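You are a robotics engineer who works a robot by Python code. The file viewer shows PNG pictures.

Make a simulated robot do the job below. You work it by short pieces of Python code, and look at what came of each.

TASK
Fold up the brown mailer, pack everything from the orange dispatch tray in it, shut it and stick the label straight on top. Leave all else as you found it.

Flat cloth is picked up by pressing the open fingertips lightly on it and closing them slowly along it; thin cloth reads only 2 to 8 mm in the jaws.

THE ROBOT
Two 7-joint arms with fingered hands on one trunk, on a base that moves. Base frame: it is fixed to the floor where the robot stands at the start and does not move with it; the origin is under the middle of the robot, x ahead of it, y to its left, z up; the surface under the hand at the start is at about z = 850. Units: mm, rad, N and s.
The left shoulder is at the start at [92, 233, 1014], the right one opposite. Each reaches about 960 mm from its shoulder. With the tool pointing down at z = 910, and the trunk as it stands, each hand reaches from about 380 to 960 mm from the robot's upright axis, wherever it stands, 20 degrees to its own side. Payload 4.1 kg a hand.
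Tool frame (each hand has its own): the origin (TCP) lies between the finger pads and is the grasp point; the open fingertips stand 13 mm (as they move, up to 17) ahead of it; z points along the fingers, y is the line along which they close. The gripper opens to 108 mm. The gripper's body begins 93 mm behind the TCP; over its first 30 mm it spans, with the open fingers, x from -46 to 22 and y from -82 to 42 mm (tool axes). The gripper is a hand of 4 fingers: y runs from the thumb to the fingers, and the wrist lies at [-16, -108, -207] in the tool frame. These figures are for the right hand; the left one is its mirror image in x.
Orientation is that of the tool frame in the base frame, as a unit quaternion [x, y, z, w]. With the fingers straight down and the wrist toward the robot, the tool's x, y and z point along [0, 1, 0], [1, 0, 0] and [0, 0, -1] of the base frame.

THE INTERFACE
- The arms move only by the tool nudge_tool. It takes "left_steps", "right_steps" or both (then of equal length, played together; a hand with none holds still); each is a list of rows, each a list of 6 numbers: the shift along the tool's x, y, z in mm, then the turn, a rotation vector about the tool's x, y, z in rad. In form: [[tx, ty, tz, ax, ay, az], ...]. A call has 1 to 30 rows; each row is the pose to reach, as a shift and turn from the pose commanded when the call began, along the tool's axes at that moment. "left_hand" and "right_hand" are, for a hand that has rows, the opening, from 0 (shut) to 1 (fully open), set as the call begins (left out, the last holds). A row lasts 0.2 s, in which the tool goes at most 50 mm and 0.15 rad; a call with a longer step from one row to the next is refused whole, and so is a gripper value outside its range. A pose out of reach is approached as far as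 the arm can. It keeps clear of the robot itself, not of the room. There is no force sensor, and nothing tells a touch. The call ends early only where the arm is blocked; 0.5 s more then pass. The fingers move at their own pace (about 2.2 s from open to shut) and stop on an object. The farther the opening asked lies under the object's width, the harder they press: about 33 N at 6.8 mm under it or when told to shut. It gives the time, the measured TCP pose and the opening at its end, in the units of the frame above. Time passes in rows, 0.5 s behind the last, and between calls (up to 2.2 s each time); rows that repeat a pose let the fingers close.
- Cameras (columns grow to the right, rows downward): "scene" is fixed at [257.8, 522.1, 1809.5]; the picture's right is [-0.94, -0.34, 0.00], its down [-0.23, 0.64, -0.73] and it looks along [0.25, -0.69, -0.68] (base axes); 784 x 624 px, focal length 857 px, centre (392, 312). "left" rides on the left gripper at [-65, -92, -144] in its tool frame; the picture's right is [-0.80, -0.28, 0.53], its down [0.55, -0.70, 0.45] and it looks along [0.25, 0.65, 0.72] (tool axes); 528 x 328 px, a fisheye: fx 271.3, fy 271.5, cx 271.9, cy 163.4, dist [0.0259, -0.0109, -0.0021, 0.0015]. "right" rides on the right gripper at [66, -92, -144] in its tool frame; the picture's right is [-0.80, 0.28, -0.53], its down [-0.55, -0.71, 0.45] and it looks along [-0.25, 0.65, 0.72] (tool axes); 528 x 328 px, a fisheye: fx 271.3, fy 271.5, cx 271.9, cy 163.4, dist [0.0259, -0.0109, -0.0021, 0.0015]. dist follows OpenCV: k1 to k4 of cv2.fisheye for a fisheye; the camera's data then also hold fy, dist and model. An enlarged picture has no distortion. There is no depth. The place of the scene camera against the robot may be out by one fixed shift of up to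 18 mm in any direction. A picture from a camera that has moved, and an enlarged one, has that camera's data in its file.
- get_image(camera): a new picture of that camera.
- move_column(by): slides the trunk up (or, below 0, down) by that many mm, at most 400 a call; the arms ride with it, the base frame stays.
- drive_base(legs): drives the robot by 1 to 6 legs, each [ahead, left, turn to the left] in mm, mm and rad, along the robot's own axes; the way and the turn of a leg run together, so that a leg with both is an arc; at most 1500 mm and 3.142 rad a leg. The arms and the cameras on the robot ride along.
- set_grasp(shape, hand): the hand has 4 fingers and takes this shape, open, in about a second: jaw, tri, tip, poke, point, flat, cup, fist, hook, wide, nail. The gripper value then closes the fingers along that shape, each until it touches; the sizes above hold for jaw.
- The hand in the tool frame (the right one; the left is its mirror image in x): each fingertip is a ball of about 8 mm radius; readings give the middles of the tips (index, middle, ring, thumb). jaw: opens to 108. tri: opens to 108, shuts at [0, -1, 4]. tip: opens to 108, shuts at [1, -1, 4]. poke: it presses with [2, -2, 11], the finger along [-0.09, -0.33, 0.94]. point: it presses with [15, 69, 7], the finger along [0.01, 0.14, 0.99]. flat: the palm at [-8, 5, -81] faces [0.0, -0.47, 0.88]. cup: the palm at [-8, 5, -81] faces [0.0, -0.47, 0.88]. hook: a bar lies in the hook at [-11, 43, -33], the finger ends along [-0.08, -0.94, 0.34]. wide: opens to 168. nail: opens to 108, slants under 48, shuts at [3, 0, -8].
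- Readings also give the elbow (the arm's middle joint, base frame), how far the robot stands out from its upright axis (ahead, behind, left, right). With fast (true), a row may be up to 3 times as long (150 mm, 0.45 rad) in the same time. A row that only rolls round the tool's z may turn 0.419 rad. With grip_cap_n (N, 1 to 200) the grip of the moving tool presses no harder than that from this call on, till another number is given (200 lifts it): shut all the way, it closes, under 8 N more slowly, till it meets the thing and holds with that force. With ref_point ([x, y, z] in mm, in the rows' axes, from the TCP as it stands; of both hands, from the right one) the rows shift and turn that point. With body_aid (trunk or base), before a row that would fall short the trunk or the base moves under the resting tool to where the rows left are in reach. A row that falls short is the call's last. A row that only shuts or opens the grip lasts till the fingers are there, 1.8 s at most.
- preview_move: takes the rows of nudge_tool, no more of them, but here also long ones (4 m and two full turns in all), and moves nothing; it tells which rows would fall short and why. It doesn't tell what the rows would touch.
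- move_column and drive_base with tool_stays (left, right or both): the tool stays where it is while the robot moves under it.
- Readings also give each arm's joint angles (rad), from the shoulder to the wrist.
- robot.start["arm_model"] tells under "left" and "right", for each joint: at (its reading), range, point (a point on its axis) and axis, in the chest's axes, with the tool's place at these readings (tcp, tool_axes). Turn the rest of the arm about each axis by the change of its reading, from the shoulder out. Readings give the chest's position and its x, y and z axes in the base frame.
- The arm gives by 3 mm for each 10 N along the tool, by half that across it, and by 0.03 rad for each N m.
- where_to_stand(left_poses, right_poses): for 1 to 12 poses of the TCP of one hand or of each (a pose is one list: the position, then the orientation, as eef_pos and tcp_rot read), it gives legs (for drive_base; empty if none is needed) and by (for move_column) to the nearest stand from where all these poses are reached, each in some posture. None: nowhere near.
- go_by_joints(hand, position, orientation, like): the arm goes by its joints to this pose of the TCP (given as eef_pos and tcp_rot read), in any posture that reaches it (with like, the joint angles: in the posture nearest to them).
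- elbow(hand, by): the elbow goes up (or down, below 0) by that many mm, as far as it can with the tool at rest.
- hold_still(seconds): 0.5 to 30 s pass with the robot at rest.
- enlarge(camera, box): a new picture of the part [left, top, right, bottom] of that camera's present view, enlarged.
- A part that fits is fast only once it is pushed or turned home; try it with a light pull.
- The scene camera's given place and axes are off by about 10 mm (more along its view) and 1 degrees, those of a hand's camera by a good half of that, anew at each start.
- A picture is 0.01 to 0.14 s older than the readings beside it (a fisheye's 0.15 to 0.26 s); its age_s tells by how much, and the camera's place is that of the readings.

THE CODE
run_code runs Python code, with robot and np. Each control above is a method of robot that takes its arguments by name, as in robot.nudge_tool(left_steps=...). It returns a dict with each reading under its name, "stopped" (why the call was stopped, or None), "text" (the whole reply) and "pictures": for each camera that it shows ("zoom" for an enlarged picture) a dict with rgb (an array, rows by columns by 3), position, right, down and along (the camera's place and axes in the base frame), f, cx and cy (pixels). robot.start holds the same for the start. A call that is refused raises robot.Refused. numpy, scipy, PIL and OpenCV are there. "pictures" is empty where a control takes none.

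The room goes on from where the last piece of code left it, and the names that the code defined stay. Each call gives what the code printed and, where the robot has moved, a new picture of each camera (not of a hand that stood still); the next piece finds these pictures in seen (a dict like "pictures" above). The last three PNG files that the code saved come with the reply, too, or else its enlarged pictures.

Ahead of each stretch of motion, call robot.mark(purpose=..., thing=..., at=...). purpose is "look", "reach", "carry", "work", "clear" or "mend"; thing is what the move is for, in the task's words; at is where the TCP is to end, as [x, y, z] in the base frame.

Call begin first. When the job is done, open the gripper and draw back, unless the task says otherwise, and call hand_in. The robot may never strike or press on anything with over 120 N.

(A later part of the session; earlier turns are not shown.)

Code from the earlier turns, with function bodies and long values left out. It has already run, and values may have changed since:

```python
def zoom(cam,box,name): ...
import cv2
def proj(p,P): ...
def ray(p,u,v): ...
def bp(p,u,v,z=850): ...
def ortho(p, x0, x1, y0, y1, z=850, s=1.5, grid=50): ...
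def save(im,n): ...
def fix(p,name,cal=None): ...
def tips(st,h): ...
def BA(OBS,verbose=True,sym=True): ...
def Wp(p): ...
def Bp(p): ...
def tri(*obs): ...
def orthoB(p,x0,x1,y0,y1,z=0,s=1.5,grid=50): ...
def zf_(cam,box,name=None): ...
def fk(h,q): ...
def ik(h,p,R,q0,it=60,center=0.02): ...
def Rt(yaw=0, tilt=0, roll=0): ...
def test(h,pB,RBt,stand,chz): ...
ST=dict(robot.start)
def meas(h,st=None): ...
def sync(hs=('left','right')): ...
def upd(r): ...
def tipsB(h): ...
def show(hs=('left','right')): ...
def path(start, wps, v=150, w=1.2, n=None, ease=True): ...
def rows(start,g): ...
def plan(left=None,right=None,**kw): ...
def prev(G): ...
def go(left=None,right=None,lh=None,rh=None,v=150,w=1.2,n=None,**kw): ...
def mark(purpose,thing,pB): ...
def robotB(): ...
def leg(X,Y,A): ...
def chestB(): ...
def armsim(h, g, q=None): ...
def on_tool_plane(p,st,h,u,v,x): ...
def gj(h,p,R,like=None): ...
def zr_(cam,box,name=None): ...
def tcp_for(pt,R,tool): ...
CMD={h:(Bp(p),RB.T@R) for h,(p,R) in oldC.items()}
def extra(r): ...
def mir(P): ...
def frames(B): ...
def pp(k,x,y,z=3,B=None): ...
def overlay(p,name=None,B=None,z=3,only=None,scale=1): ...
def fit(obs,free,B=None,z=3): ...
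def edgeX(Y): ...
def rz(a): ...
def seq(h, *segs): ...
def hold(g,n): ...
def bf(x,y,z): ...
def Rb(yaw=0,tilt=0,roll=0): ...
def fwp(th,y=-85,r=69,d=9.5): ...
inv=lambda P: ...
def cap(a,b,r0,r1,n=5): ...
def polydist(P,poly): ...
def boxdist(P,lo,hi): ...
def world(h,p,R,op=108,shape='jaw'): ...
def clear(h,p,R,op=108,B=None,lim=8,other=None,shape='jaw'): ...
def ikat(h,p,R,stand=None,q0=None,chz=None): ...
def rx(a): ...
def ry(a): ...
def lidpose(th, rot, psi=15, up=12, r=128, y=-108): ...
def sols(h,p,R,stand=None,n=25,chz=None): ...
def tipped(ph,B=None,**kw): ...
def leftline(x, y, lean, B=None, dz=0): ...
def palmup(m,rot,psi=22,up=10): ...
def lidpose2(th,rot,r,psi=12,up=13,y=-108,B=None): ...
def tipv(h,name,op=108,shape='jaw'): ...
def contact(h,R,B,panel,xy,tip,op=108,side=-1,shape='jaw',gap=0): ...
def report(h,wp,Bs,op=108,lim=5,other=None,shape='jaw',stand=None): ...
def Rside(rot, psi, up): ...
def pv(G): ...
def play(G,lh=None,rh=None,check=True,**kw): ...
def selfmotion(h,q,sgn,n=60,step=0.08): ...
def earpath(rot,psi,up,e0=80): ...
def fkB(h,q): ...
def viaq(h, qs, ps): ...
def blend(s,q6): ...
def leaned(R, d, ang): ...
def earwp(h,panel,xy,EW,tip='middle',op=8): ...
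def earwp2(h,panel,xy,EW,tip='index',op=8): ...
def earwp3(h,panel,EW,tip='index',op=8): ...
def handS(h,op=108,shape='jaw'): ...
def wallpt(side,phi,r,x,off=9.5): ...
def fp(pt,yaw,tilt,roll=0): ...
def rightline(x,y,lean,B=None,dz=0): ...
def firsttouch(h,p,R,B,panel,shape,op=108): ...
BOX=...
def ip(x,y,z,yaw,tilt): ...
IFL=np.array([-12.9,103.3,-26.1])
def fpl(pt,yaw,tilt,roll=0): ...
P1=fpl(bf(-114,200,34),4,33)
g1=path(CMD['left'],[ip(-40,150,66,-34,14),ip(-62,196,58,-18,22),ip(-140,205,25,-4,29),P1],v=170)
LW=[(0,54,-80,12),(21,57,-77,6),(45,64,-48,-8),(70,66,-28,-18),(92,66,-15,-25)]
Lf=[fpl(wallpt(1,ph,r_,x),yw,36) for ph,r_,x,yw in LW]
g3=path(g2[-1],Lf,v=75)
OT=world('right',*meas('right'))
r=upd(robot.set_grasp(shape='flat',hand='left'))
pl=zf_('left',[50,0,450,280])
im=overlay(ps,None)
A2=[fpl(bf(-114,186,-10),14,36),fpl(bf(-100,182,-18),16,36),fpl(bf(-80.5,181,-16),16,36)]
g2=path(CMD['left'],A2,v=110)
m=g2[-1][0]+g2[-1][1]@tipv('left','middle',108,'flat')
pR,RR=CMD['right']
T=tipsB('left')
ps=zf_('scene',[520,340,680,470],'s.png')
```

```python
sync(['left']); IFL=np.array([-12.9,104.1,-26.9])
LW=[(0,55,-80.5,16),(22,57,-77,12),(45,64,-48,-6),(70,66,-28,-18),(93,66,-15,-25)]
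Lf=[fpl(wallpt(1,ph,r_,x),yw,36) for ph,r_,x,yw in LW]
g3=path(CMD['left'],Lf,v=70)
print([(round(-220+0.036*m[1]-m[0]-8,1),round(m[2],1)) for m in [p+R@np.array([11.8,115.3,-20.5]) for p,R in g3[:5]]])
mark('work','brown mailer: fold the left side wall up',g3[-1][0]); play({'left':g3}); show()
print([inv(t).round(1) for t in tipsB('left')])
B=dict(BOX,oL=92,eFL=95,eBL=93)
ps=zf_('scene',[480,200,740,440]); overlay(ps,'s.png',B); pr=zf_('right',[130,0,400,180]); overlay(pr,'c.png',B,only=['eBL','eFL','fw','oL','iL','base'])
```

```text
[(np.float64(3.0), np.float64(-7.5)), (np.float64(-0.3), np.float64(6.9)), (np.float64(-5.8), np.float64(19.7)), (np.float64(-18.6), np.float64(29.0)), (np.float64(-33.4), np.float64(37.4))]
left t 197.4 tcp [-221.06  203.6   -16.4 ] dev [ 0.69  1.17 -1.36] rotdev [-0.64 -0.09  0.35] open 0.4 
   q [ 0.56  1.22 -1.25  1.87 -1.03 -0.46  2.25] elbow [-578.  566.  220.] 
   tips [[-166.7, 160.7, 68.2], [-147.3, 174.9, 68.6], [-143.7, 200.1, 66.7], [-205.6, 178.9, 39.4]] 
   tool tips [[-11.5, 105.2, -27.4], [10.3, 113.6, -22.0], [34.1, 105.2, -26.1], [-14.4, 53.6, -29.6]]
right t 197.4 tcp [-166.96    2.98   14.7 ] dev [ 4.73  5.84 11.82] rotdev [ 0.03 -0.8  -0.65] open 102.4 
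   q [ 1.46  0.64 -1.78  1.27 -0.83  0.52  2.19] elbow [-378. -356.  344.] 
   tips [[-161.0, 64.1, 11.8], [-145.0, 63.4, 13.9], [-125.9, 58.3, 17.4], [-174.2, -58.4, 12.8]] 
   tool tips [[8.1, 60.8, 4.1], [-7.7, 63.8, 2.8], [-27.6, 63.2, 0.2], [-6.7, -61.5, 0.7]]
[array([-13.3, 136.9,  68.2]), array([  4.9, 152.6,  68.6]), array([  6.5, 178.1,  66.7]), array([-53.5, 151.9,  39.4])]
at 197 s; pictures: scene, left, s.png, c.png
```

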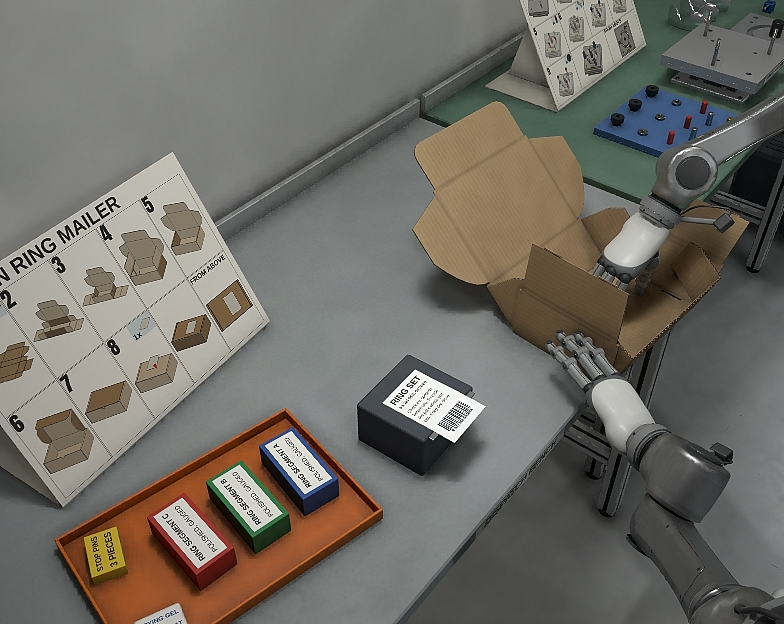

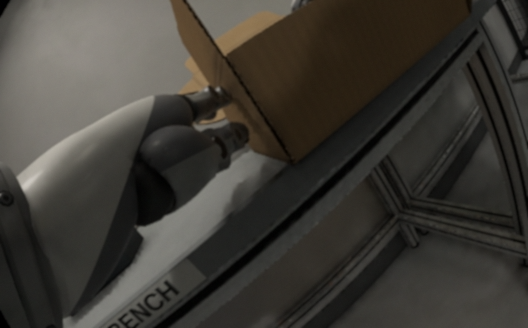

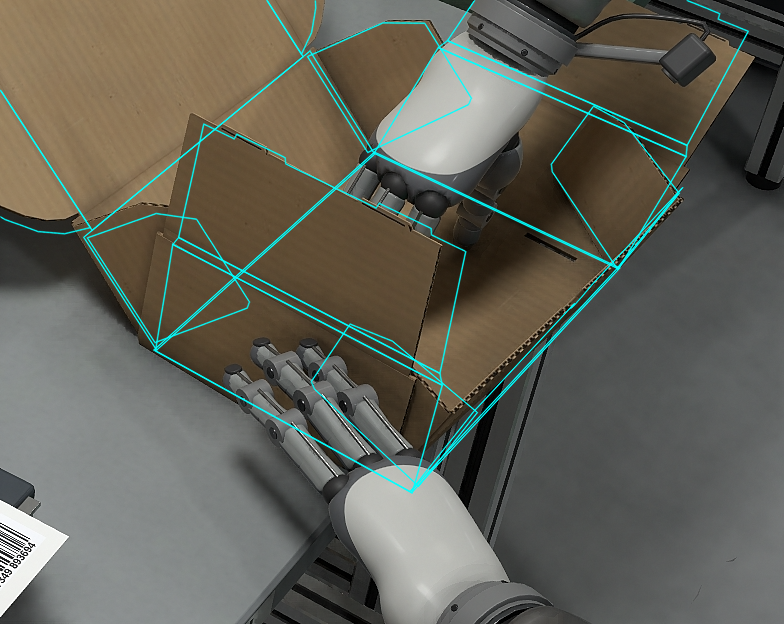

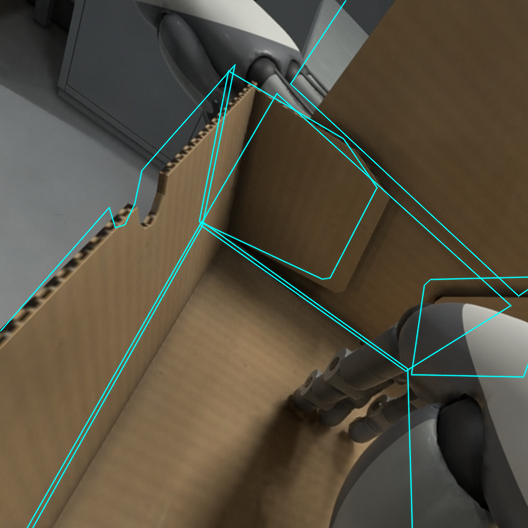

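```python
z1=zf_('scene',[600,240,700,330],'a.png'); z2=zf_('left',[200,60,400,220],'b.png'); z3=zf_('right',[200,110,360,328],'c.png')
B=fit([(ps,'iL',(81,300.3,1.5),(191,114)),(ps,'iL',(-81,300.3,1.5),(440,240)),(ps,'oL',(88,127.4,0),(139,341)),(ps,'oL',(88,210.5,0),(158,234)),(ps,'oL',(-88,210.5,0),(410,377)),(ps,'fw',(-170.2,126,1.5),(452,413)),(ps,'fw',(-170.2,-126,1.5),(683,201)),(ps,'iR',(-81,-300.3,1.5),(754,55)),(ps,'base',(-28,-120.6),(526,235)),(ps,'base',(-64,-120.6),(575,260)),(ps,'bw',(170,126),(73,222))],['x','y','a','fw','oL','oR','bw','roll','z','pitch'],dict(BOX,oL=92,eFL=92,eBL=92))
print(ST.get('chest_position'),[k for k in ST]); print(chestB()[0])
```

```text
{'x': -155.7, 'y': 15.7, 'a': -8.0, 'fw': 70.3, 'oL': 93.8, 'oR': 31.3, 'bw': 42.6, 'roll': -0.1, 'z': -7.8, 'pitch': 0.5} res mm [1.8 1.4 0.5 0.6 1.4 0.2 0.3 0.3 0.9 0.4 1.6]
None ['stopped', 'text', 't', 'left_eef_pos', 'left_tcp_rot', 'left_opening', 'left_shape', 'left_fingertips', 'left_joint angles', 'left_elbow', 'right_eef_pos', 'right_tcp_rot', 'right_opening', 'right_shape', 'right_fingertips', 'right_joint angles', 'right_elbow', 'trunk travel left (down, up)', 'robot x, y, heading', 'stands out', 'chest position', 'chest axes', 'pictures', 'arm_model', 'right hand out of reach, approached as far as the arm can', "left joints allow a turn about the tool's z of", "right joints allow a turn about the tool's z of"]
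[-822.37    3.01  338.2 ]
at 197 s; pictures: a.png, b.png, c.png
```

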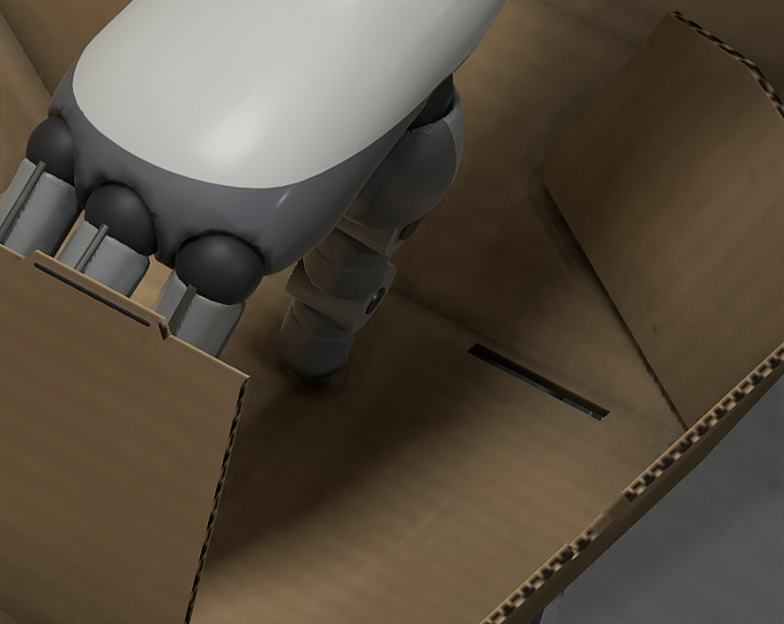

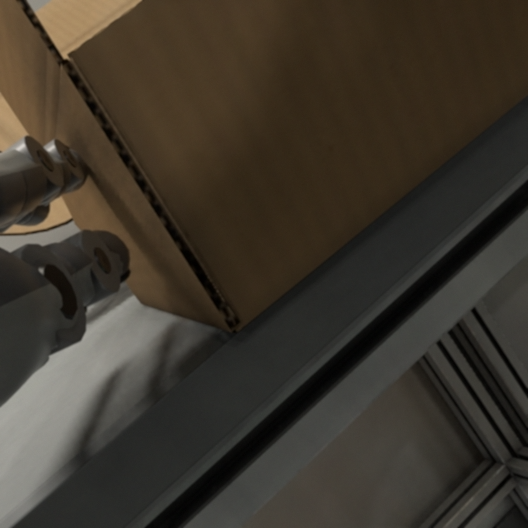

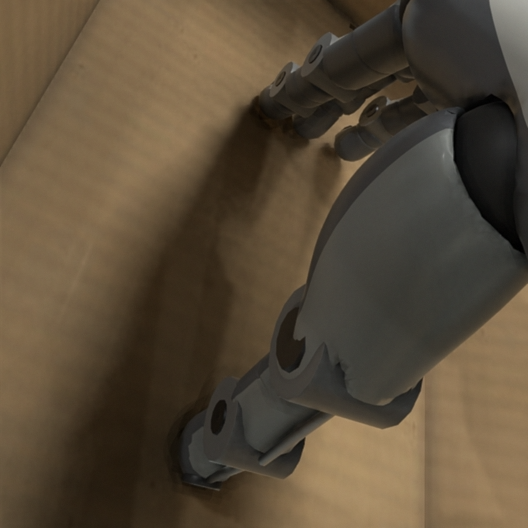

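```python
BOX=fit([(ps,'iL',(81,300.3,1.5),(191,114)),(ps,'iL',(-81,300.3,1.5),(440,240)),(ps,'oL',(88,127.4,0),(139,341)),(ps,'oL',(88,210.5,0),(158,234)),(ps,'oL',(-88,210.5,0),(410,377)),(ps,'fw',(-170.2,126,1.5),(452,413)),(ps,'fw',(-170.2,-126,1.5),(683,201)),(ps,'iR',(-81,-300.3,1.5),(754,55)),(ps,'base',(-28,-120.6),(526,235)),(ps,'base',(-64,-120.6),(575,260)),(ps,'bw',(170,126),(73,222))],['x','y','a','fw','oL','oR','bw'],dict(BOX,oL=92,eFL=92,eBL=92))
print([inv(t).round(1) for t in tipsB('left')])
B42=dict(BOX,oL=42,eFL=72,eBL=73)
IL=tipv('left','index',108)
def jl(x,y,z,yaw,tilt,roll,op=108,tip='index'): R=Rb(yaw,tilt,roll); return tcp_for(bf(x,y,z),R,tipv('left',tip,op)),R
S1=jl(5,282,100,0,22,-25)
RWL=[fpl(wallpt(1,68,67,-18),-21,36),fpl(wallpt(1,42,72,-18),-18,36),fpl(bf(-5,252,62),-12,32,-8),fpl(bf(25,296,105),-5,27,-17),S1]
g=path(CMD['left'],RWL,v=150)
OT=world('right',*meas('right'))
for i,((p,R),s) in enumerate(zip(g,armsim('left',g))): print(i,p.round(),s[0].round(1),round(s[1]),clear('left',p,R,shape='flat',B=B42,lim=12,other=OT) if i>1 else '')
print(clear('left',*S1,B=B42,lim=25),pv({'left':g}))
```

```text
{'x': -158.0, 'y': 24.4, 'a': -7.7, 'fw': 71.2, 'oL': 93.5, 'oR': 30.7, 'bw': 43.7} res mm [2.3 1.8 1.2 1.4 2.8 0.6 1.1 1.2 1.3 0.4 0.2]
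[array([-26.9, 134. ,  68.2]), array([ -9.6, 150.5,  68.6]), array([ -9.3, 176. ,  66.7]), array([-67.8, 146.8,  39.4])]
0 [-215.  213.  -17.] [ 0.5  1.2 -1.2  1.8 -1.  -0.4  2.2] 0 
1 [-208.  239.  -29.] [ 0.4  1.2 -1.1  1.8 -1.1 -0.3  2.3] 0 
2 [-205.  268.  -37.] [ 0.3  1.2 -1.   1.7 -1.1 -0.3  2.3] 0 ['thumb/table 7', 'thumbtip/table 8']
3 [-199.  299.  -19.] [ 0.3  1.2 -0.9  1.8 -0.9 -0.2  2.3] 0 []
4 [-185.  317.    6.] [ 0.4  1.3 -0.9  1.8 -0.7 -0.2  2.2] 0 ['middle/disp 10', 'ring/disp -4', 'ring/label -4', 'ringtip/disp -8', 'ringtip/label 9']
5 [-174.  324.   37.] [ 0.5  1.4 -1.   1.8 -0.5 -0.3  2.2] 0 ['ring/disp 12', 'ring/label 11', 'ringtip/disp 10', 'ringtip/label 9']
6 [-173.  316.   67.] [ 0.6  1.4 -1.1  1.9 -0.2 -0.3  2.2] 0 []
7 [-173.  311.   79.] [ 0.6  1.5 -1.1  2.  -0.1 -0.3  2.1] 0 []
['index/iL 21', 'indextip/iL 22', 'middle/disp 24', 'middletip/disp 20', 'ring/disp 14', 'ring/label 17', 'ringtip/disp 8', 'ringtip/label 16'] (True, 'every row is in reach')
at 197 s; pictures: scene
```

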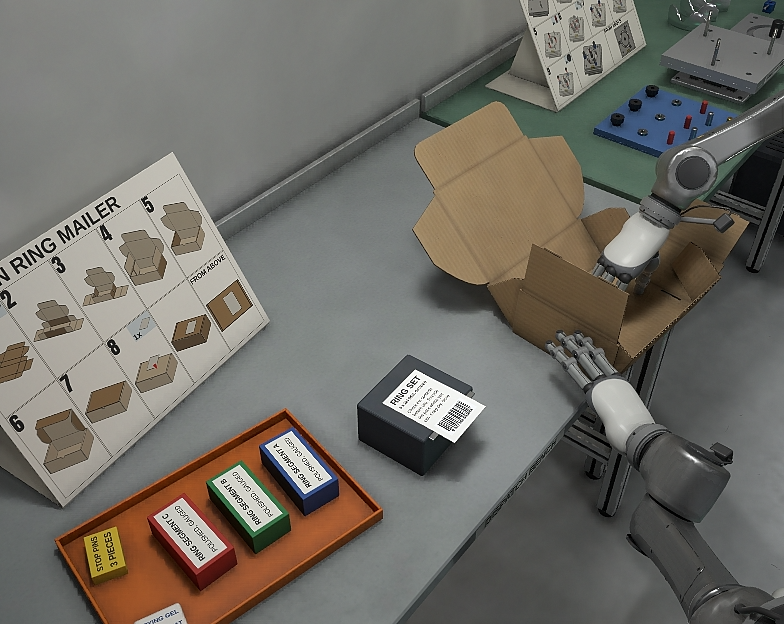

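```python
S1=jl(-42,280,104,0,22,-22)
RWL=[fpl(wallpt(1,68,67,-32),-20,36),fpl(wallpt(1,42,76,-45),-16,36),fpl(bf(-70,250,66),-10,32,-6),fpl(bf(-55,284,112),-4,27,-15),S1]
g=path(CMD['left'],RWL,v=150)
C=[clear('left',p,R,shape='flat',B=B42,lim=14,other=OT) for p,R in g]
for i,c in enumerate(C): print(i,g[i][0].round(),c)
c2=clear('left',*S1,B=B42,lim=25); print(c2,pv({'left':g}))
if not any(('disp' in s or 'label' in s) for c in C for s in c):
    mark('clear','brown mailer: left side wall',S1[0]); play({'left':g})
    r=upd(robot.set_grasp(shape='jaw',hand='left')); print(extra(r)); show()
    BOX.update(oL=42,eFL=72,eBL=73)
    ps=zf_('scene',[440,130,784,450]); overlay(ps,'s.png'); pl=zf_('left',[150,0,528,300]); overlay(pl,'l.png'); pr=zf_('right',[0,0,400,328]); overlay(pr,'c.png')
```

```text
0 [-222.  215.  -18.] ['index/eFL -8', 'index/oL 12', 'index/sL 13', 'indextip/eFL -5', 'middle/eFL 8', 'middle/oL 2', 'middle/sL -2', 'middle/iL -2', 'middletip/eFL 12', 'ring/oL 1', 'ring/sL -5', 'ring/iL -10', 'ringtip/oL -1', 'ringtip/sL -3', 'ringtip/iL -2', 'thumb/oL -9', 'thumbtip/oL -5', 'palm/iL 14']
1 [-227.  244.  -31.] ['index/oL -9', 'index/sL -8', 'index/iL -2', 'indextip/oL -5', 'indextip/sL 7', 'indextip/iL 13', 'middle/oL 1', 'middle/sL -1', 'middle/iL -1', 'middletip/oL -2', 'middletip/sL -3', 'middletip/iL -1', 'thumb/table 14']
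2 [-245.  275.  -34.] ['index/sL 14', 'index/iL 13', 'indextip/oL 14', 'indextip/sL 12', 'indextip/iL 12', 'thumbtip/table 11']
3 [-262.  305.  -17.] []
4 [-260.  319.   13.] []
5 [-251.  324.   48.] []
6 [-230.  320.   74.] []
7 [-220.  316.   83.] []
['index/iL 16', 'indextip/iL 17'] (True, 'every row is in reach')
[]
left t 200.5 tcp [-219.06  316.73   81.6 ] dev [ 0.72  0.32 -1.18] rotdev [-0.02 -0.34  0.05] open 105.9 
   q [ 0.66  1.58 -1.26  2.06 -0.41 -0.35  2.37] elbow [-624.  608.  350.] 
   tips [[-161.1, 307.4, 104.4], [-157.3, 325.1, 96.8], [-151.2, 345.4, 96.7], [-271.1, 321.2, 56.0]] 
   tool tips [[-9.8, 62.1, 3.3], [9.8, 63.3, 4.1], [29.2, 69.3, -1.8], [7.1, -57.6, 3.0]]
right t 200.5 tcp [-168.09    1.57   13.4 ] dev [ 3.6   4.43 10.52] rotdev [ 0.59 -0.78 -0.14] open 102.6 
   q [ 1.45  0.64 -1.76  1.27 -0.82  0.52  2.18] elbow [-378. -362.  338.] 
   tips [[-162.6, 62.8, 11.1], [-144.9, 60.7, 10.6], [-127.5, 57.2, 16.6], [-174.2, -60.3, 10.2]] 
   tool tips [[8.1, 60.8, 4.1], [-9.6, 62.6, 5.4], [-27.6, 63.2, 0.2], [-7.4, -61.8, 1.4]]
at 201 s; pictures: scene, left, s.png, l.png, c.png
```

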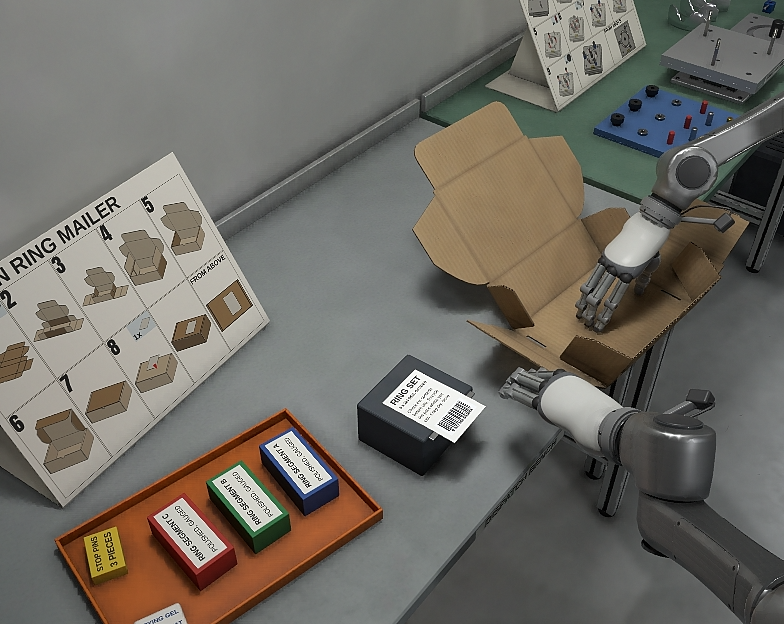

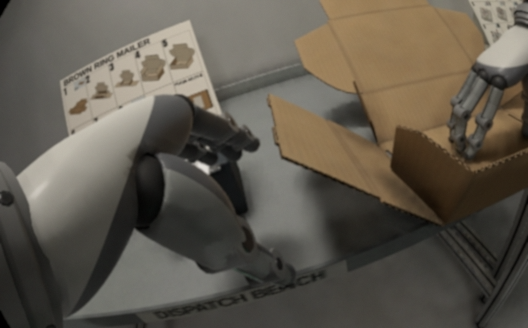

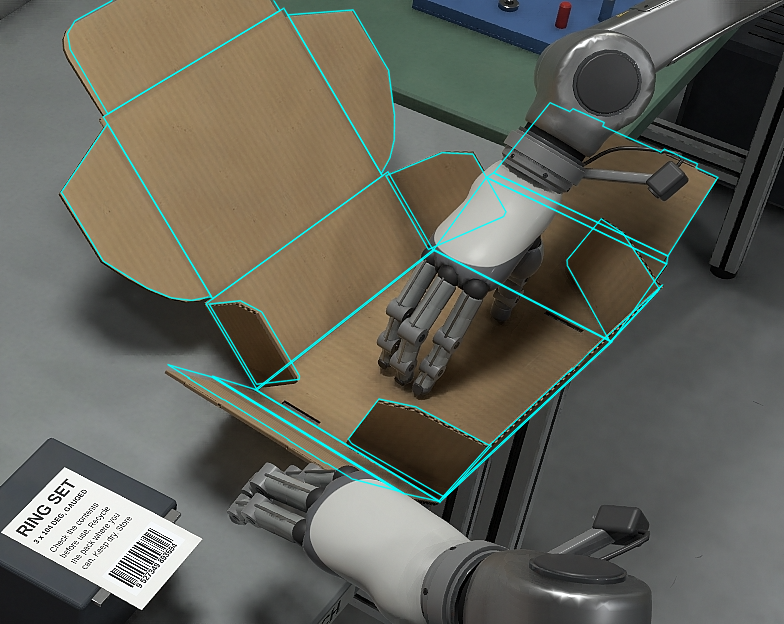

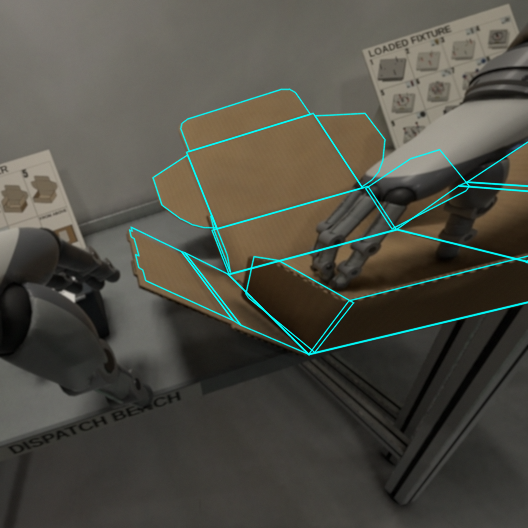

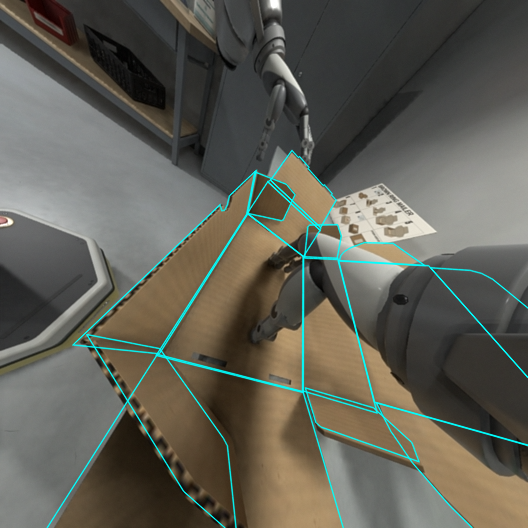

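```python
BOX.update(oL=40,eBL=75,eBR=77,fw=72)
sync(['left'])
def earpinch(w,e,r,l,gam,B=None,dz=0):
    B=dict(B or BOX,bw=w,eBR=e); Rp,t=frames(B)['eBR']; g=np.radians(gam)
    y=Rp[:,2]; z=-np.cos(g)*Rp[:,0]+np.sin(g)*Rp[:,1]; R=np.c_[np.cross(y,z),y,z]
    return (Rp@np.array([88.3+r,-(124+l),1.5])+t-R@[0,0,3]+[0,0,dz],R),B
PS=[(BOX['bw'],77,42),(55,78,33),(67,80,24),(79,86,15),(86,100,9),(88,106,7),(91.6,106,5)]
PW=[earpinch(w,e,16,58,gm) for w,e,gm in PS]
for (w_,B) in PW: print(B['bw'],w_[0].round(),[c for c in clear('right',*w_,3,B,12) if 'eBR' not in c])
report('right',[w for w,B in PW],[B for w,B in PW],3,lim=-9)
p0,R0p=PW[0][0]; pR,RR=CMD['right']
ga=path(CMD['right'],[(pR+[6,0,50],RR),(np.array([-150,-50,135.]),Rb(92,3)),(p0+[-8,10,88],R0p),(p0+[-2,0,50],R0p),(p0,R0p)],v=170)
for i,((p,R),s) in enumerate(zip(ga,armsim('right',ga))): print(i,p.round(),s[0].round(1),round(s[1]),clear('right',p,R,max(44,108-10*(i+1)),lim=8))
print(pv({'right':ga+path(ga[-1],[w for w,B in PW[1:]],v=60)}))
```

```text
43.72383566014209 [-116. -120.   56.] []
55 [-126. -118.   50.] []
67 [-134. -114.   42.] []
79 [-141. -107.   31.] ['thumbtip/oR 9']
86 [-141.  -93.   24.] ['indextip/base 9', 'indextip/table 12', 'middletip/base 10', 'thumbtip/base 11', 'thumbtip/oR 11']
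88 [-140.  -87.   22.] ['indextip/base 7', 'indextip/table 10', 'middletip/base 8', 'middletip/table 11', 'ring/bw 11', 'ring/lid 12', 'thumbtip/base 9', 'palm/lid 12']
91.6 [-141.  -87.   19.] ['indextip/base 3', 'indextip/table 6', 'middletip/base 5', 'middletip/table 8', 'ring/bw 9', 'ring/lid 10', 'ringtip/base 11', 'thumbtip/base 6', 'thumbtip/oR 9', 'thumbtip/table 9', 'palm/lid 8']
[-116. -120.   56.] [ 1.3  0.7 -1.4  0.8 -0.6  1.2  1.6] err 0 [-394. -376.  288.] []
[-126. -118.   50.] [ 1.3  0.7 -1.4  0.9 -0.7  1.1  1.6] err 0 [-399. -388.  287.] []
[-134. -114.   42.] [ 1.3  0.7 -1.4  1.  -0.8  1.1  1.7] err 0 [-405. -401.  289.] []
[-141. -107.   31.] [ 1.3  0.8 -1.4  1.1 -1.   0.9  1.9] err 0 [-410. -413.  295.] []
[-141.  -93.   24.] [ 1.3  0.8 -1.6  1.3 -1.   0.7  2.2] err 0 [-407. -414.  325.] []
[-140.  -87.   22.] [ 1.4  0.8 -1.7  1.3 -1.   0.5  2.4] err 0 [-401. -406.  351.] []
[-141.  -87.   19.] [ 1.5  0.8 -1.8  1.3 -0.9  0.4  2.3] err 0 [-401. -405.  362.] []
0 [-170.   -3.   17.] [ 1.5  0.6 -1.8  1.3 -0.8  0.6  2.2] 0 ['indextip/base 3', 'indextip/table 6', 'middletip/base 3', 'middletip/table 6', 'ringtip/base 8', 'thumbtip/base 3', 'thumbtip/table 6']
1 [-166.   -3.   53.] [ 1.5  0.7 -1.8  1.3 -0.8  0.6  2.2] 0 []
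2 [-160.  -14.   94.] [ 1.5  0.7 -1.7  1.3 -0.8  0.7  2.1] 0 []
3 [-153.  -40.  129.] [ 1.5  0.8 -1.6  1.2 -0.7  0.8  2. ] 0 []
4 [-141.  -73.  140.] [ 1.5  0.8 -1.6  1.1 -0.6  1.   1.9] 0 []
5 [-124. -110.  144.] [ 1.4  0.7 -1.5  0.9 -0.6  1.2  1.7] 0 []
6 [-118. -120.  107.] [ 1.4  0.7 -1.5  0.9 -0.6  1.2  1.6] 0 []
7 [-116. -120.   70.] [ 1.3  0.7 -1.5  0.8 -0.6  1.2  1.6] 0 []
8 [-116. -120.   56.] [ 1.3  0.7 -1.5  0.8 -0.6  1.2  1.6] 0 []
(True, 'every row is in reach')
at 201 s; pictures: scene
```

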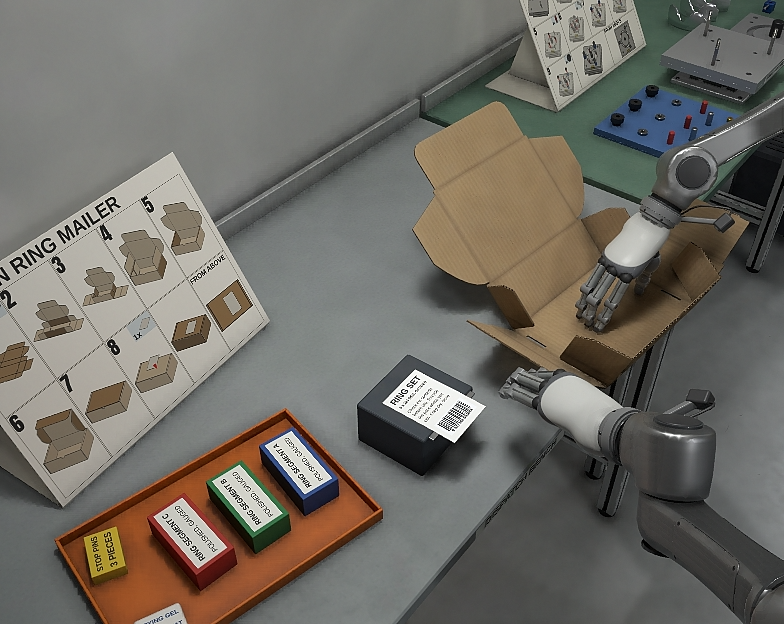

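```python
PW=[earpinch(w,e,16,61,gm) for w,e,gm in PS]; p0,R0p=PW[0][0]
ga=path(CMD['right'],[(pR+[6,0,50],RR),(np.array([-150,-50,135.]),Rb(92,3)),(p0+[-8,10,88],R0p),(p0+[-3,-2,40],R0p)],v=170)
mark('reach','brown mailer: back right ear, to stand the back wall up',p0); play({'right':ga},rh=0.42); show(['right']); sync(['right'])
pl=zf_('left',[330,0,528,160]); overlay(pl,'l.png'); pr=zf_('right',[120,60,420,328]); overlay(pr,'c.png'); ps=zf_('scene',[540,150,720,330]); overlay(ps,'s.png')
```

```text
right t 203.2 tcp [-118.61 -121.86   98.1 ] dev [ 2.33  0.59 -0.37] rotdev [ 0.02 -0.11  0.01] open 45.6 
   q [ 1.38  0.74 -1.56  0.92 -0.53  1.15  1.63] elbow [-393. -397.  329.] 
   tips [[-128.5, -92.3, 99.5], [-109.0, -91.1, 98.8], [-91.1, -89.7, 102.2], [-114.8, -151.4, 89.7]] 
   tool tips [[8.9, 29.6, 4.0], [-10.6, 30.2, 3.6], [-28.3, 31.7, -0.6], [-3.3, -30.6, 3.3]]
at 203 s; pictures: scene, right, l.png, c.png, s.png
```

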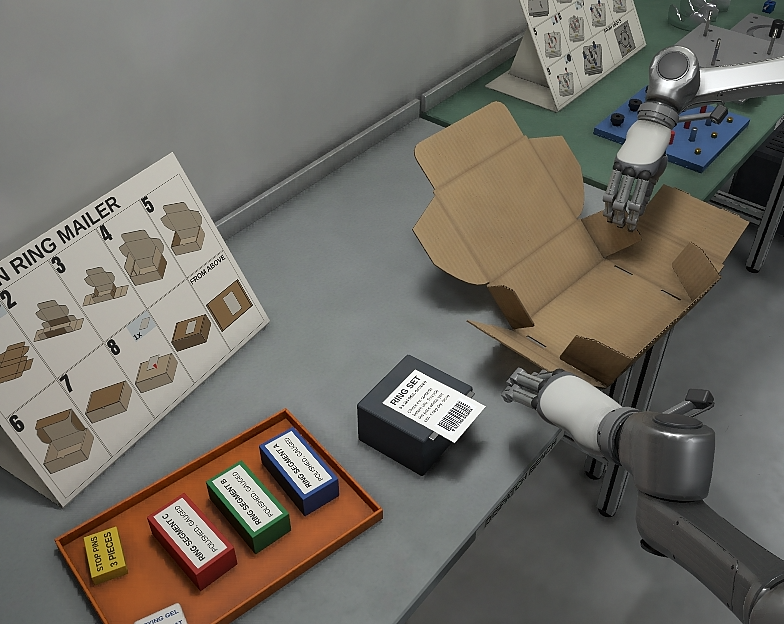

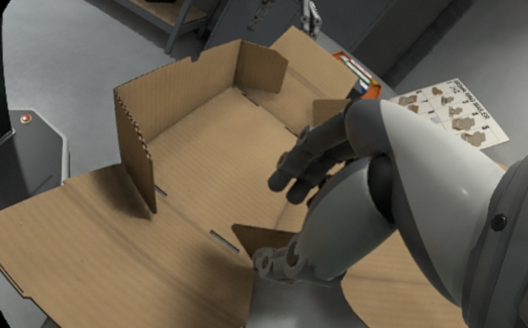

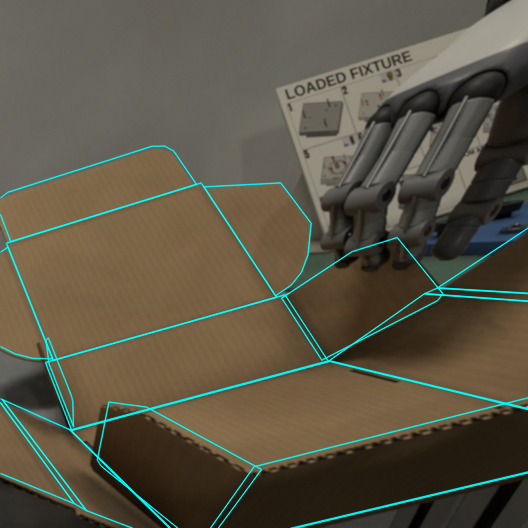

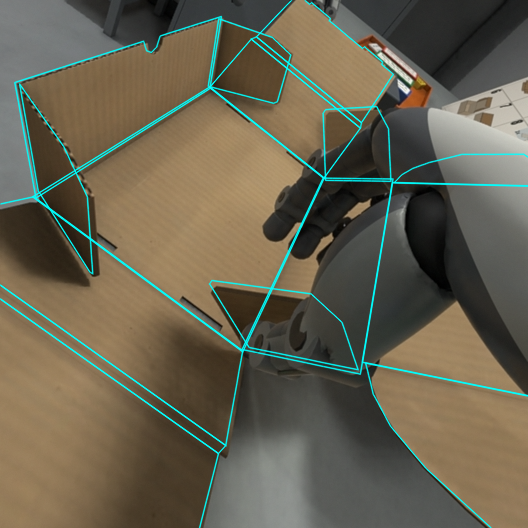

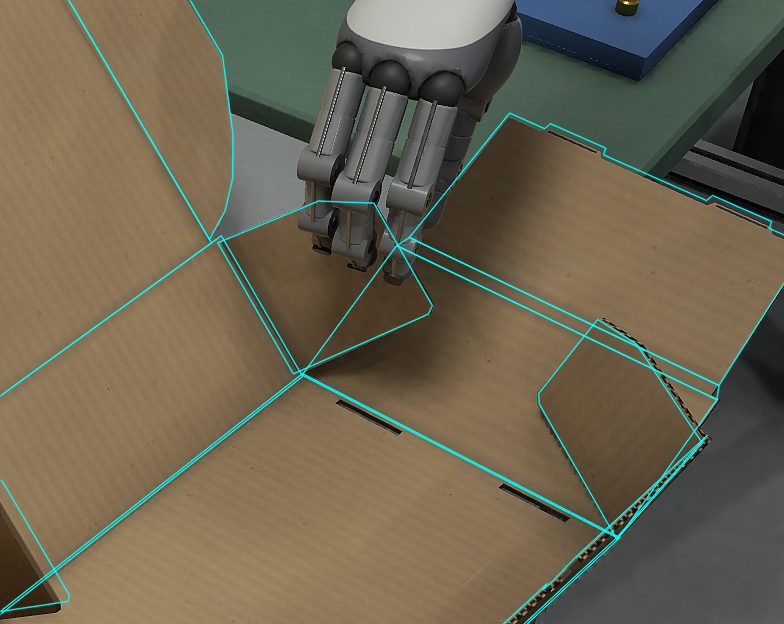

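```python
play({'right':path(CMD['right'],[(p0,R0p)],n=3)})
play({'right':[CMD['right']]},rh=0.0); show(['right'])
Rp,t=frames(BOX)['eBR']; print([((x-t)@Rp-[88.3,-124,1.5]).round(1) for x in tipsB('right')])
pr=zf_('right',[160,130,360,328]); overlay(pr,'c.png',only=['eBR','base']); ps=zf_('scene',[570,190,680,290]); overlay(ps,'s.png',only=['eBR','base'])
```

```text
right t 206.5 tcp [-118.57 -121.32   58.1 ] dev [-0.63 -0.87 -0.37] rotdev [ 0.02 -0.21 -0.23] open 3.2 
   q [ 1.33  0.7  -1.56  0.87 -0.54  1.13  1.58] elbow [-396. -390.  302.] 
   tips [[-127.7, -117.8, 55.7], [-108.9, -115.4, 55.9], [-89.7, -115.6, 57.8], [-119.5, -129.9, 54.5]] 
   tool tips [[8.9, 3.3, 3.5], [-10.0, 5.3, 2.5], [-29.0, 5.0, -0.5], [1.0, -9.0, 2.2]]
[array([  9. , -67.5,   2.4]), array([ 22.5, -54.2,   4.4]), array([ 37.5, -42.2,   4. ]), array([ 15.3, -62.6,  -9.9])]
at 207 s; pictures: scene, right, c.png, s.png
```

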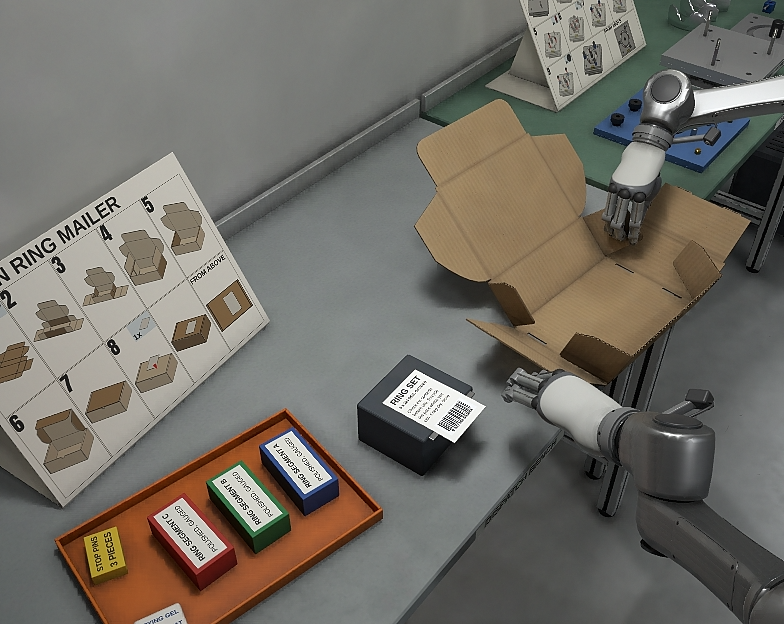

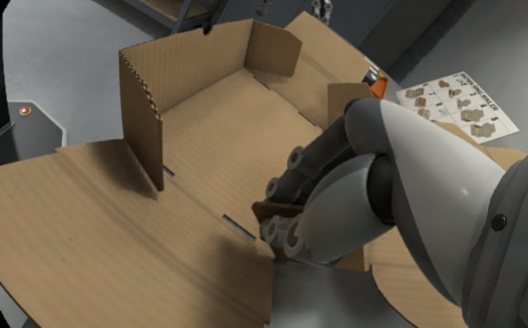

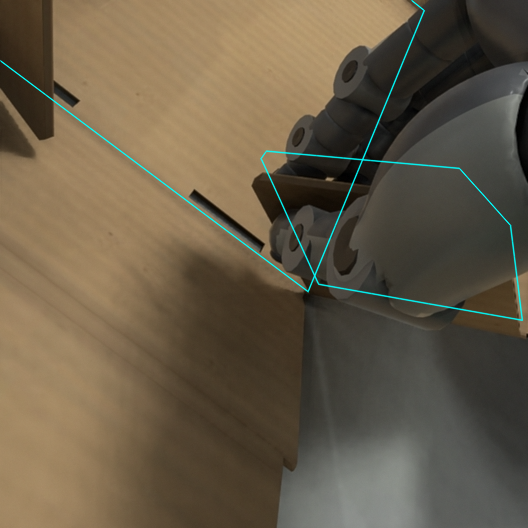

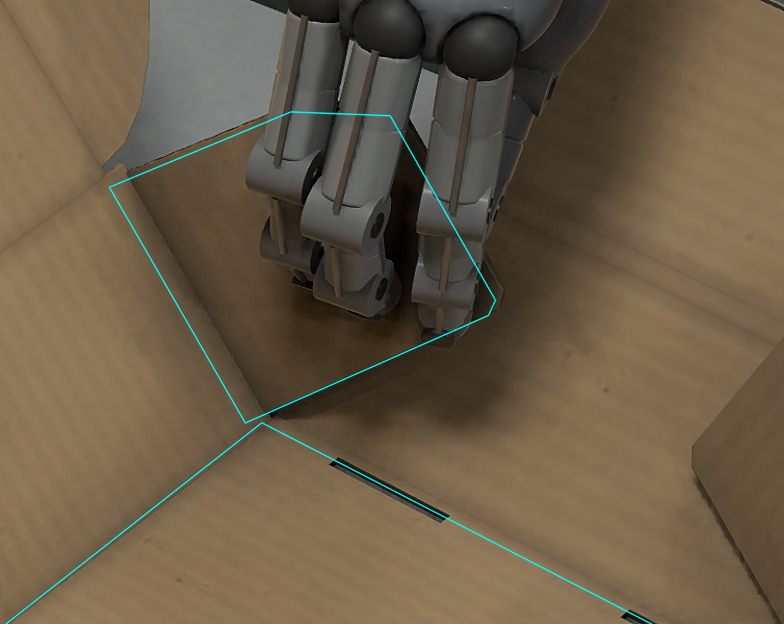

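```python
ps=zf_('scene',[440,130,784,450]); overlay(ps,'s.png'); pr=zf_('right',[80,0,420,328]); overlay(pr,'c.png'); pl=zf_('left',[230,0,528,260]); overlay(pl,'l.png')
```

```text
at 207 s; pictures: s.png, c.png, l.png
```

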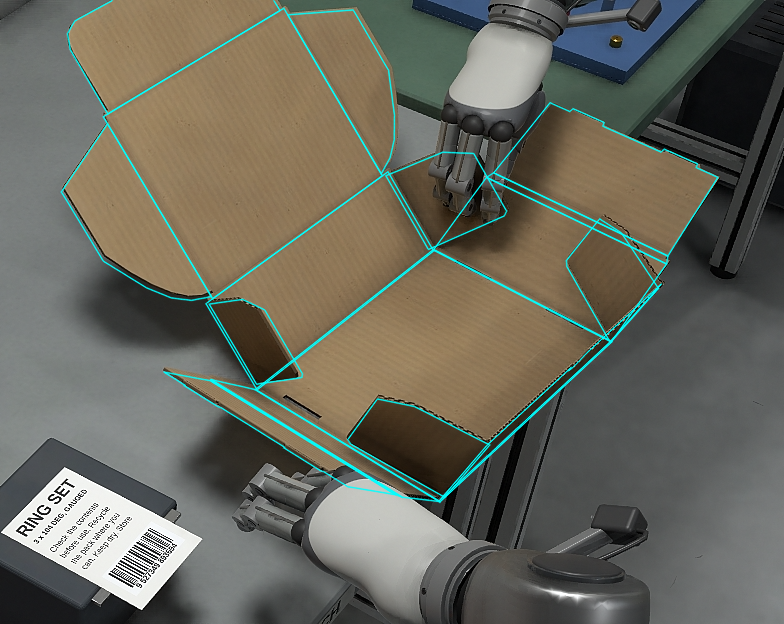

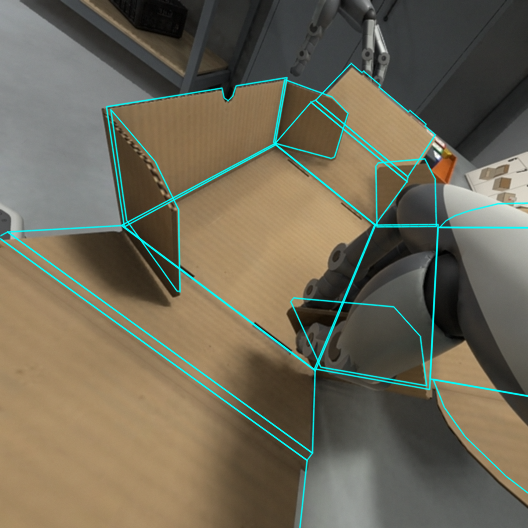

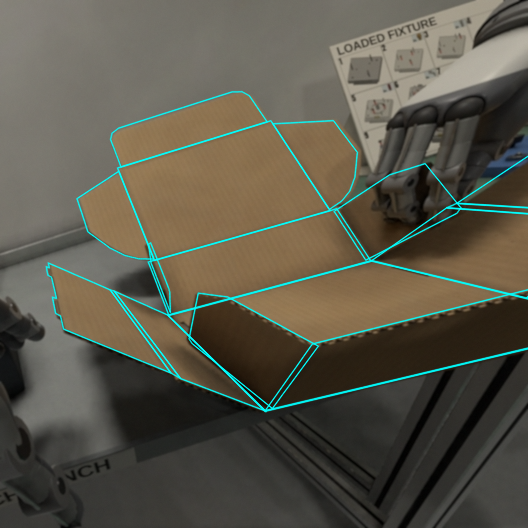

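```python
g=path(CMD['right'],[w for w,B in PW[1:6]],v=45)
mark('work','brown mailer: stand the back wall up',PW[-1][0][0]); play({'right':g}); show(['right'])
BOXp=dict(BOX); BOX.update(y=BOX['y']-3,x=BOX['x']-0.4,bw=88,eBR=106)
ps=zf_('scene',[440,90,784,450]); overlay(ps,'s.png'); pr=zf_('right',[80,0,420,328]); overlay(pr,'c.png'); pl=zf_('left',[230,0,528,260]); overlay(pl,'l.png')
```

```text
right t 208.9 tcp [-142.02  -85.83   26.8 ] dev [ 0.53 -0.07  4.28] rotdev [-0.5 -0.8  0.1] open 0.6 
   q [ 1.52  0.79 -1.87  1.35 -0.9   0.44  2.35] elbow [-400. -408.  378.] 
   tips [[-147.4, -79.3, 22.8], [-130.5, -86.7, 26.8], [-116.3, -93.2, 29.7], [-146.1, -93.8, 24.9]] 
   tool tips [[7.9, 3.9, 3.1], [-10.9, 3.8, 1.1], [-26.7, 3.5, -0.1], [0.8, -8.9, 1.9]]
at 209 s; pictures: scene, right, s.png, c.png, l.png
```

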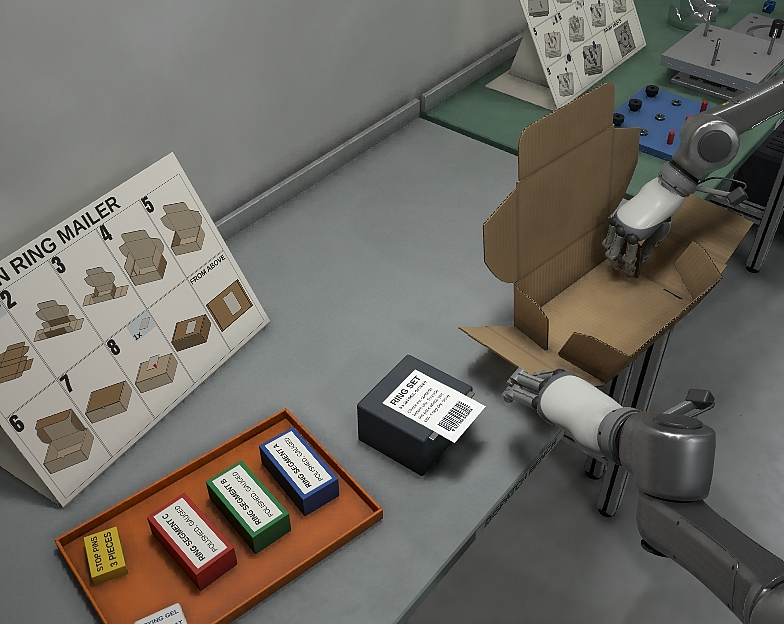

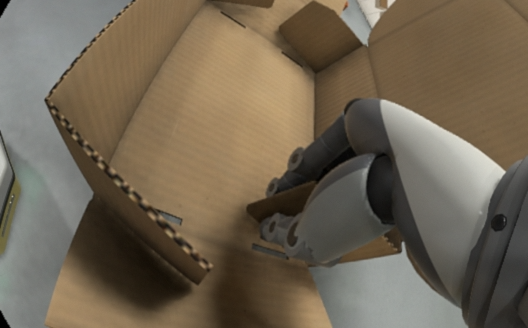

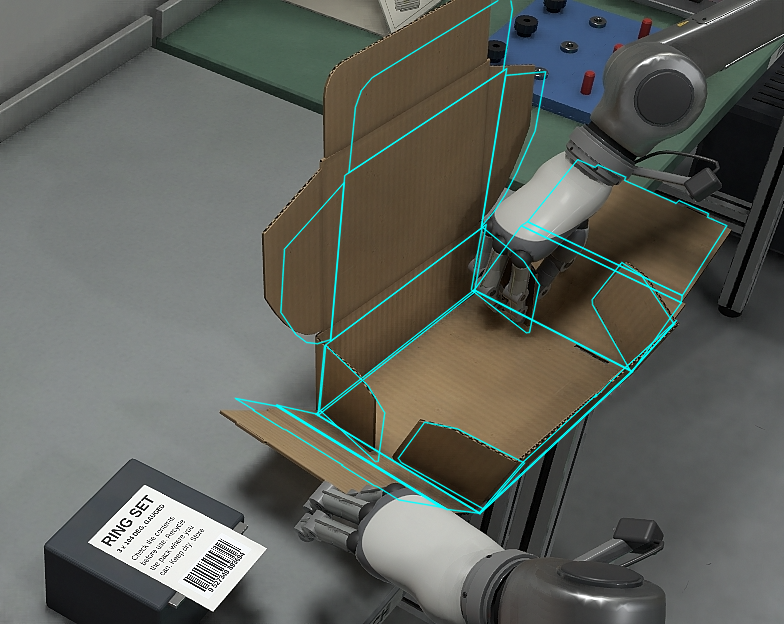

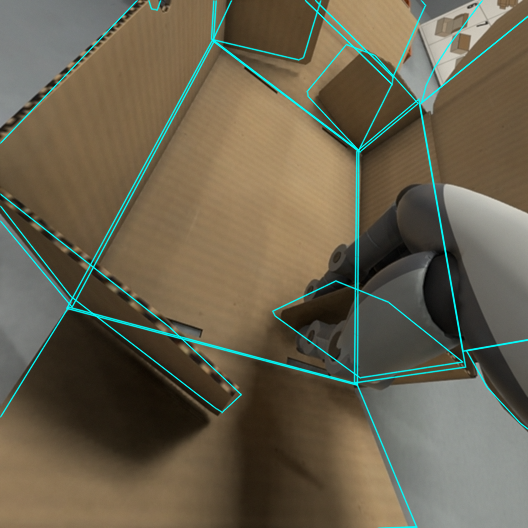

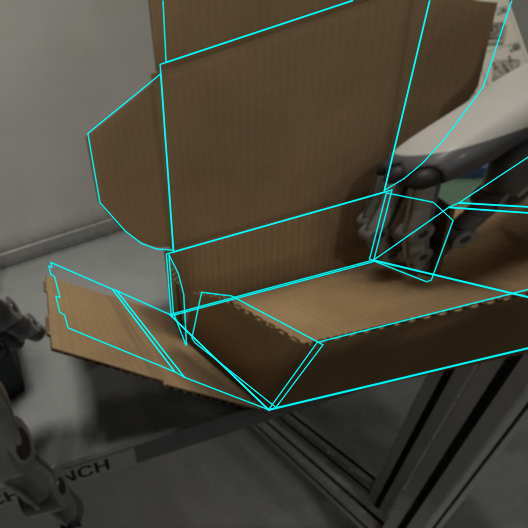

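```python
BOX=fit([(ps,'iL',(81,300.3,1.5),(221,412)),(ps,'iR',(-81,-300.3,1.5),(732,229)),(ps,'dL',(307.4,191.5,1.5),(263,234)),(ps,'dL',(244.4,191.5,1.5),(265,296)),(ps,'lid',(340.7,117.5),(322,161)),(ps,'dR',(307.4,-191.5),(534,68)),(ps,'bw',(170,126),(315,343)),(ps,'eFL',(-152,208,1.5),(420,420)),(ps,'eFL',(-92,204,0),(394,460)),(ps,'fw',(-170.2,126,1.5),(522,460)),(ps,'fw',(-170.2,-126,1.5),(677,325)),(ps,'eFR',(-152,-208,1.5),(627,262)),(ps,'base',(-28,-120.6),(575,346)),(ps,'base',(-64,-120.6),(611,363)),
 (pl,'iL',(81,300.3,1.5),(45,278)),(pl,'iL',(-81,300.3,1.5),(51,351)),(pl,'dL',(307.4,191.5,1.5),(88,134)),(pl,'fw',(-170.2,126,1.5),(318,344)),(pl,'base',(-88.3,127.4,0),(266,409)),
 (pr,'eBL',(152,208,1.5),(360,48)),(pr,'eBL',(92,204,3),(314,90)),(pr,'bw',(170,126),(430,108)),(pr,'base',(88.3,127.4),(358,151)),(pr,'eFR',(-152,-208,1.5),(240,397)),(pr,'eBR',(92,-204,1.5),(281,316))],['x','y','a','fw','oL','oR','bw','lid','eFL','eFR','eBL','eBR'])
overlay(ps,'s.png'); z=zf_('right',[230,0,400,110],'c.png')
Rp,t=frames(BOX)['eBR']; print([((x-t)@Rp-[88.3,-124,1.5]).round(1) for x in tipsB('right')])
```

```text
{'x': -158.6, 'y': 19.5, 'a': -8.8, 'fw': 71.8, 'oL': 33.4, 'oR': 30.2, 'bw': 81.5, 'lid': 1.6, 'eFL': 71.7, 'eFR': 64.4, 'eBL': 75.7, 'eBR': 106.7} res mm [3.1 0.2 1.  3.5 2.2 3.  4.6 1.6 3.7 2.5 3.6 2.2 0.3 2.8 1.7 2.6 3.7 2.9 1.3 3.2 4.9 4.9 3.7 3.3 0.7]
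[array([ 12. , -69.8,   8.5]), array([ 18.5, -52.1,   8.8]), array([ 23.6, -37.1,   8.9]), array([ 14.6, -62.8,  -4.2])]
at 209 s; pictures: s.png, c.png
```

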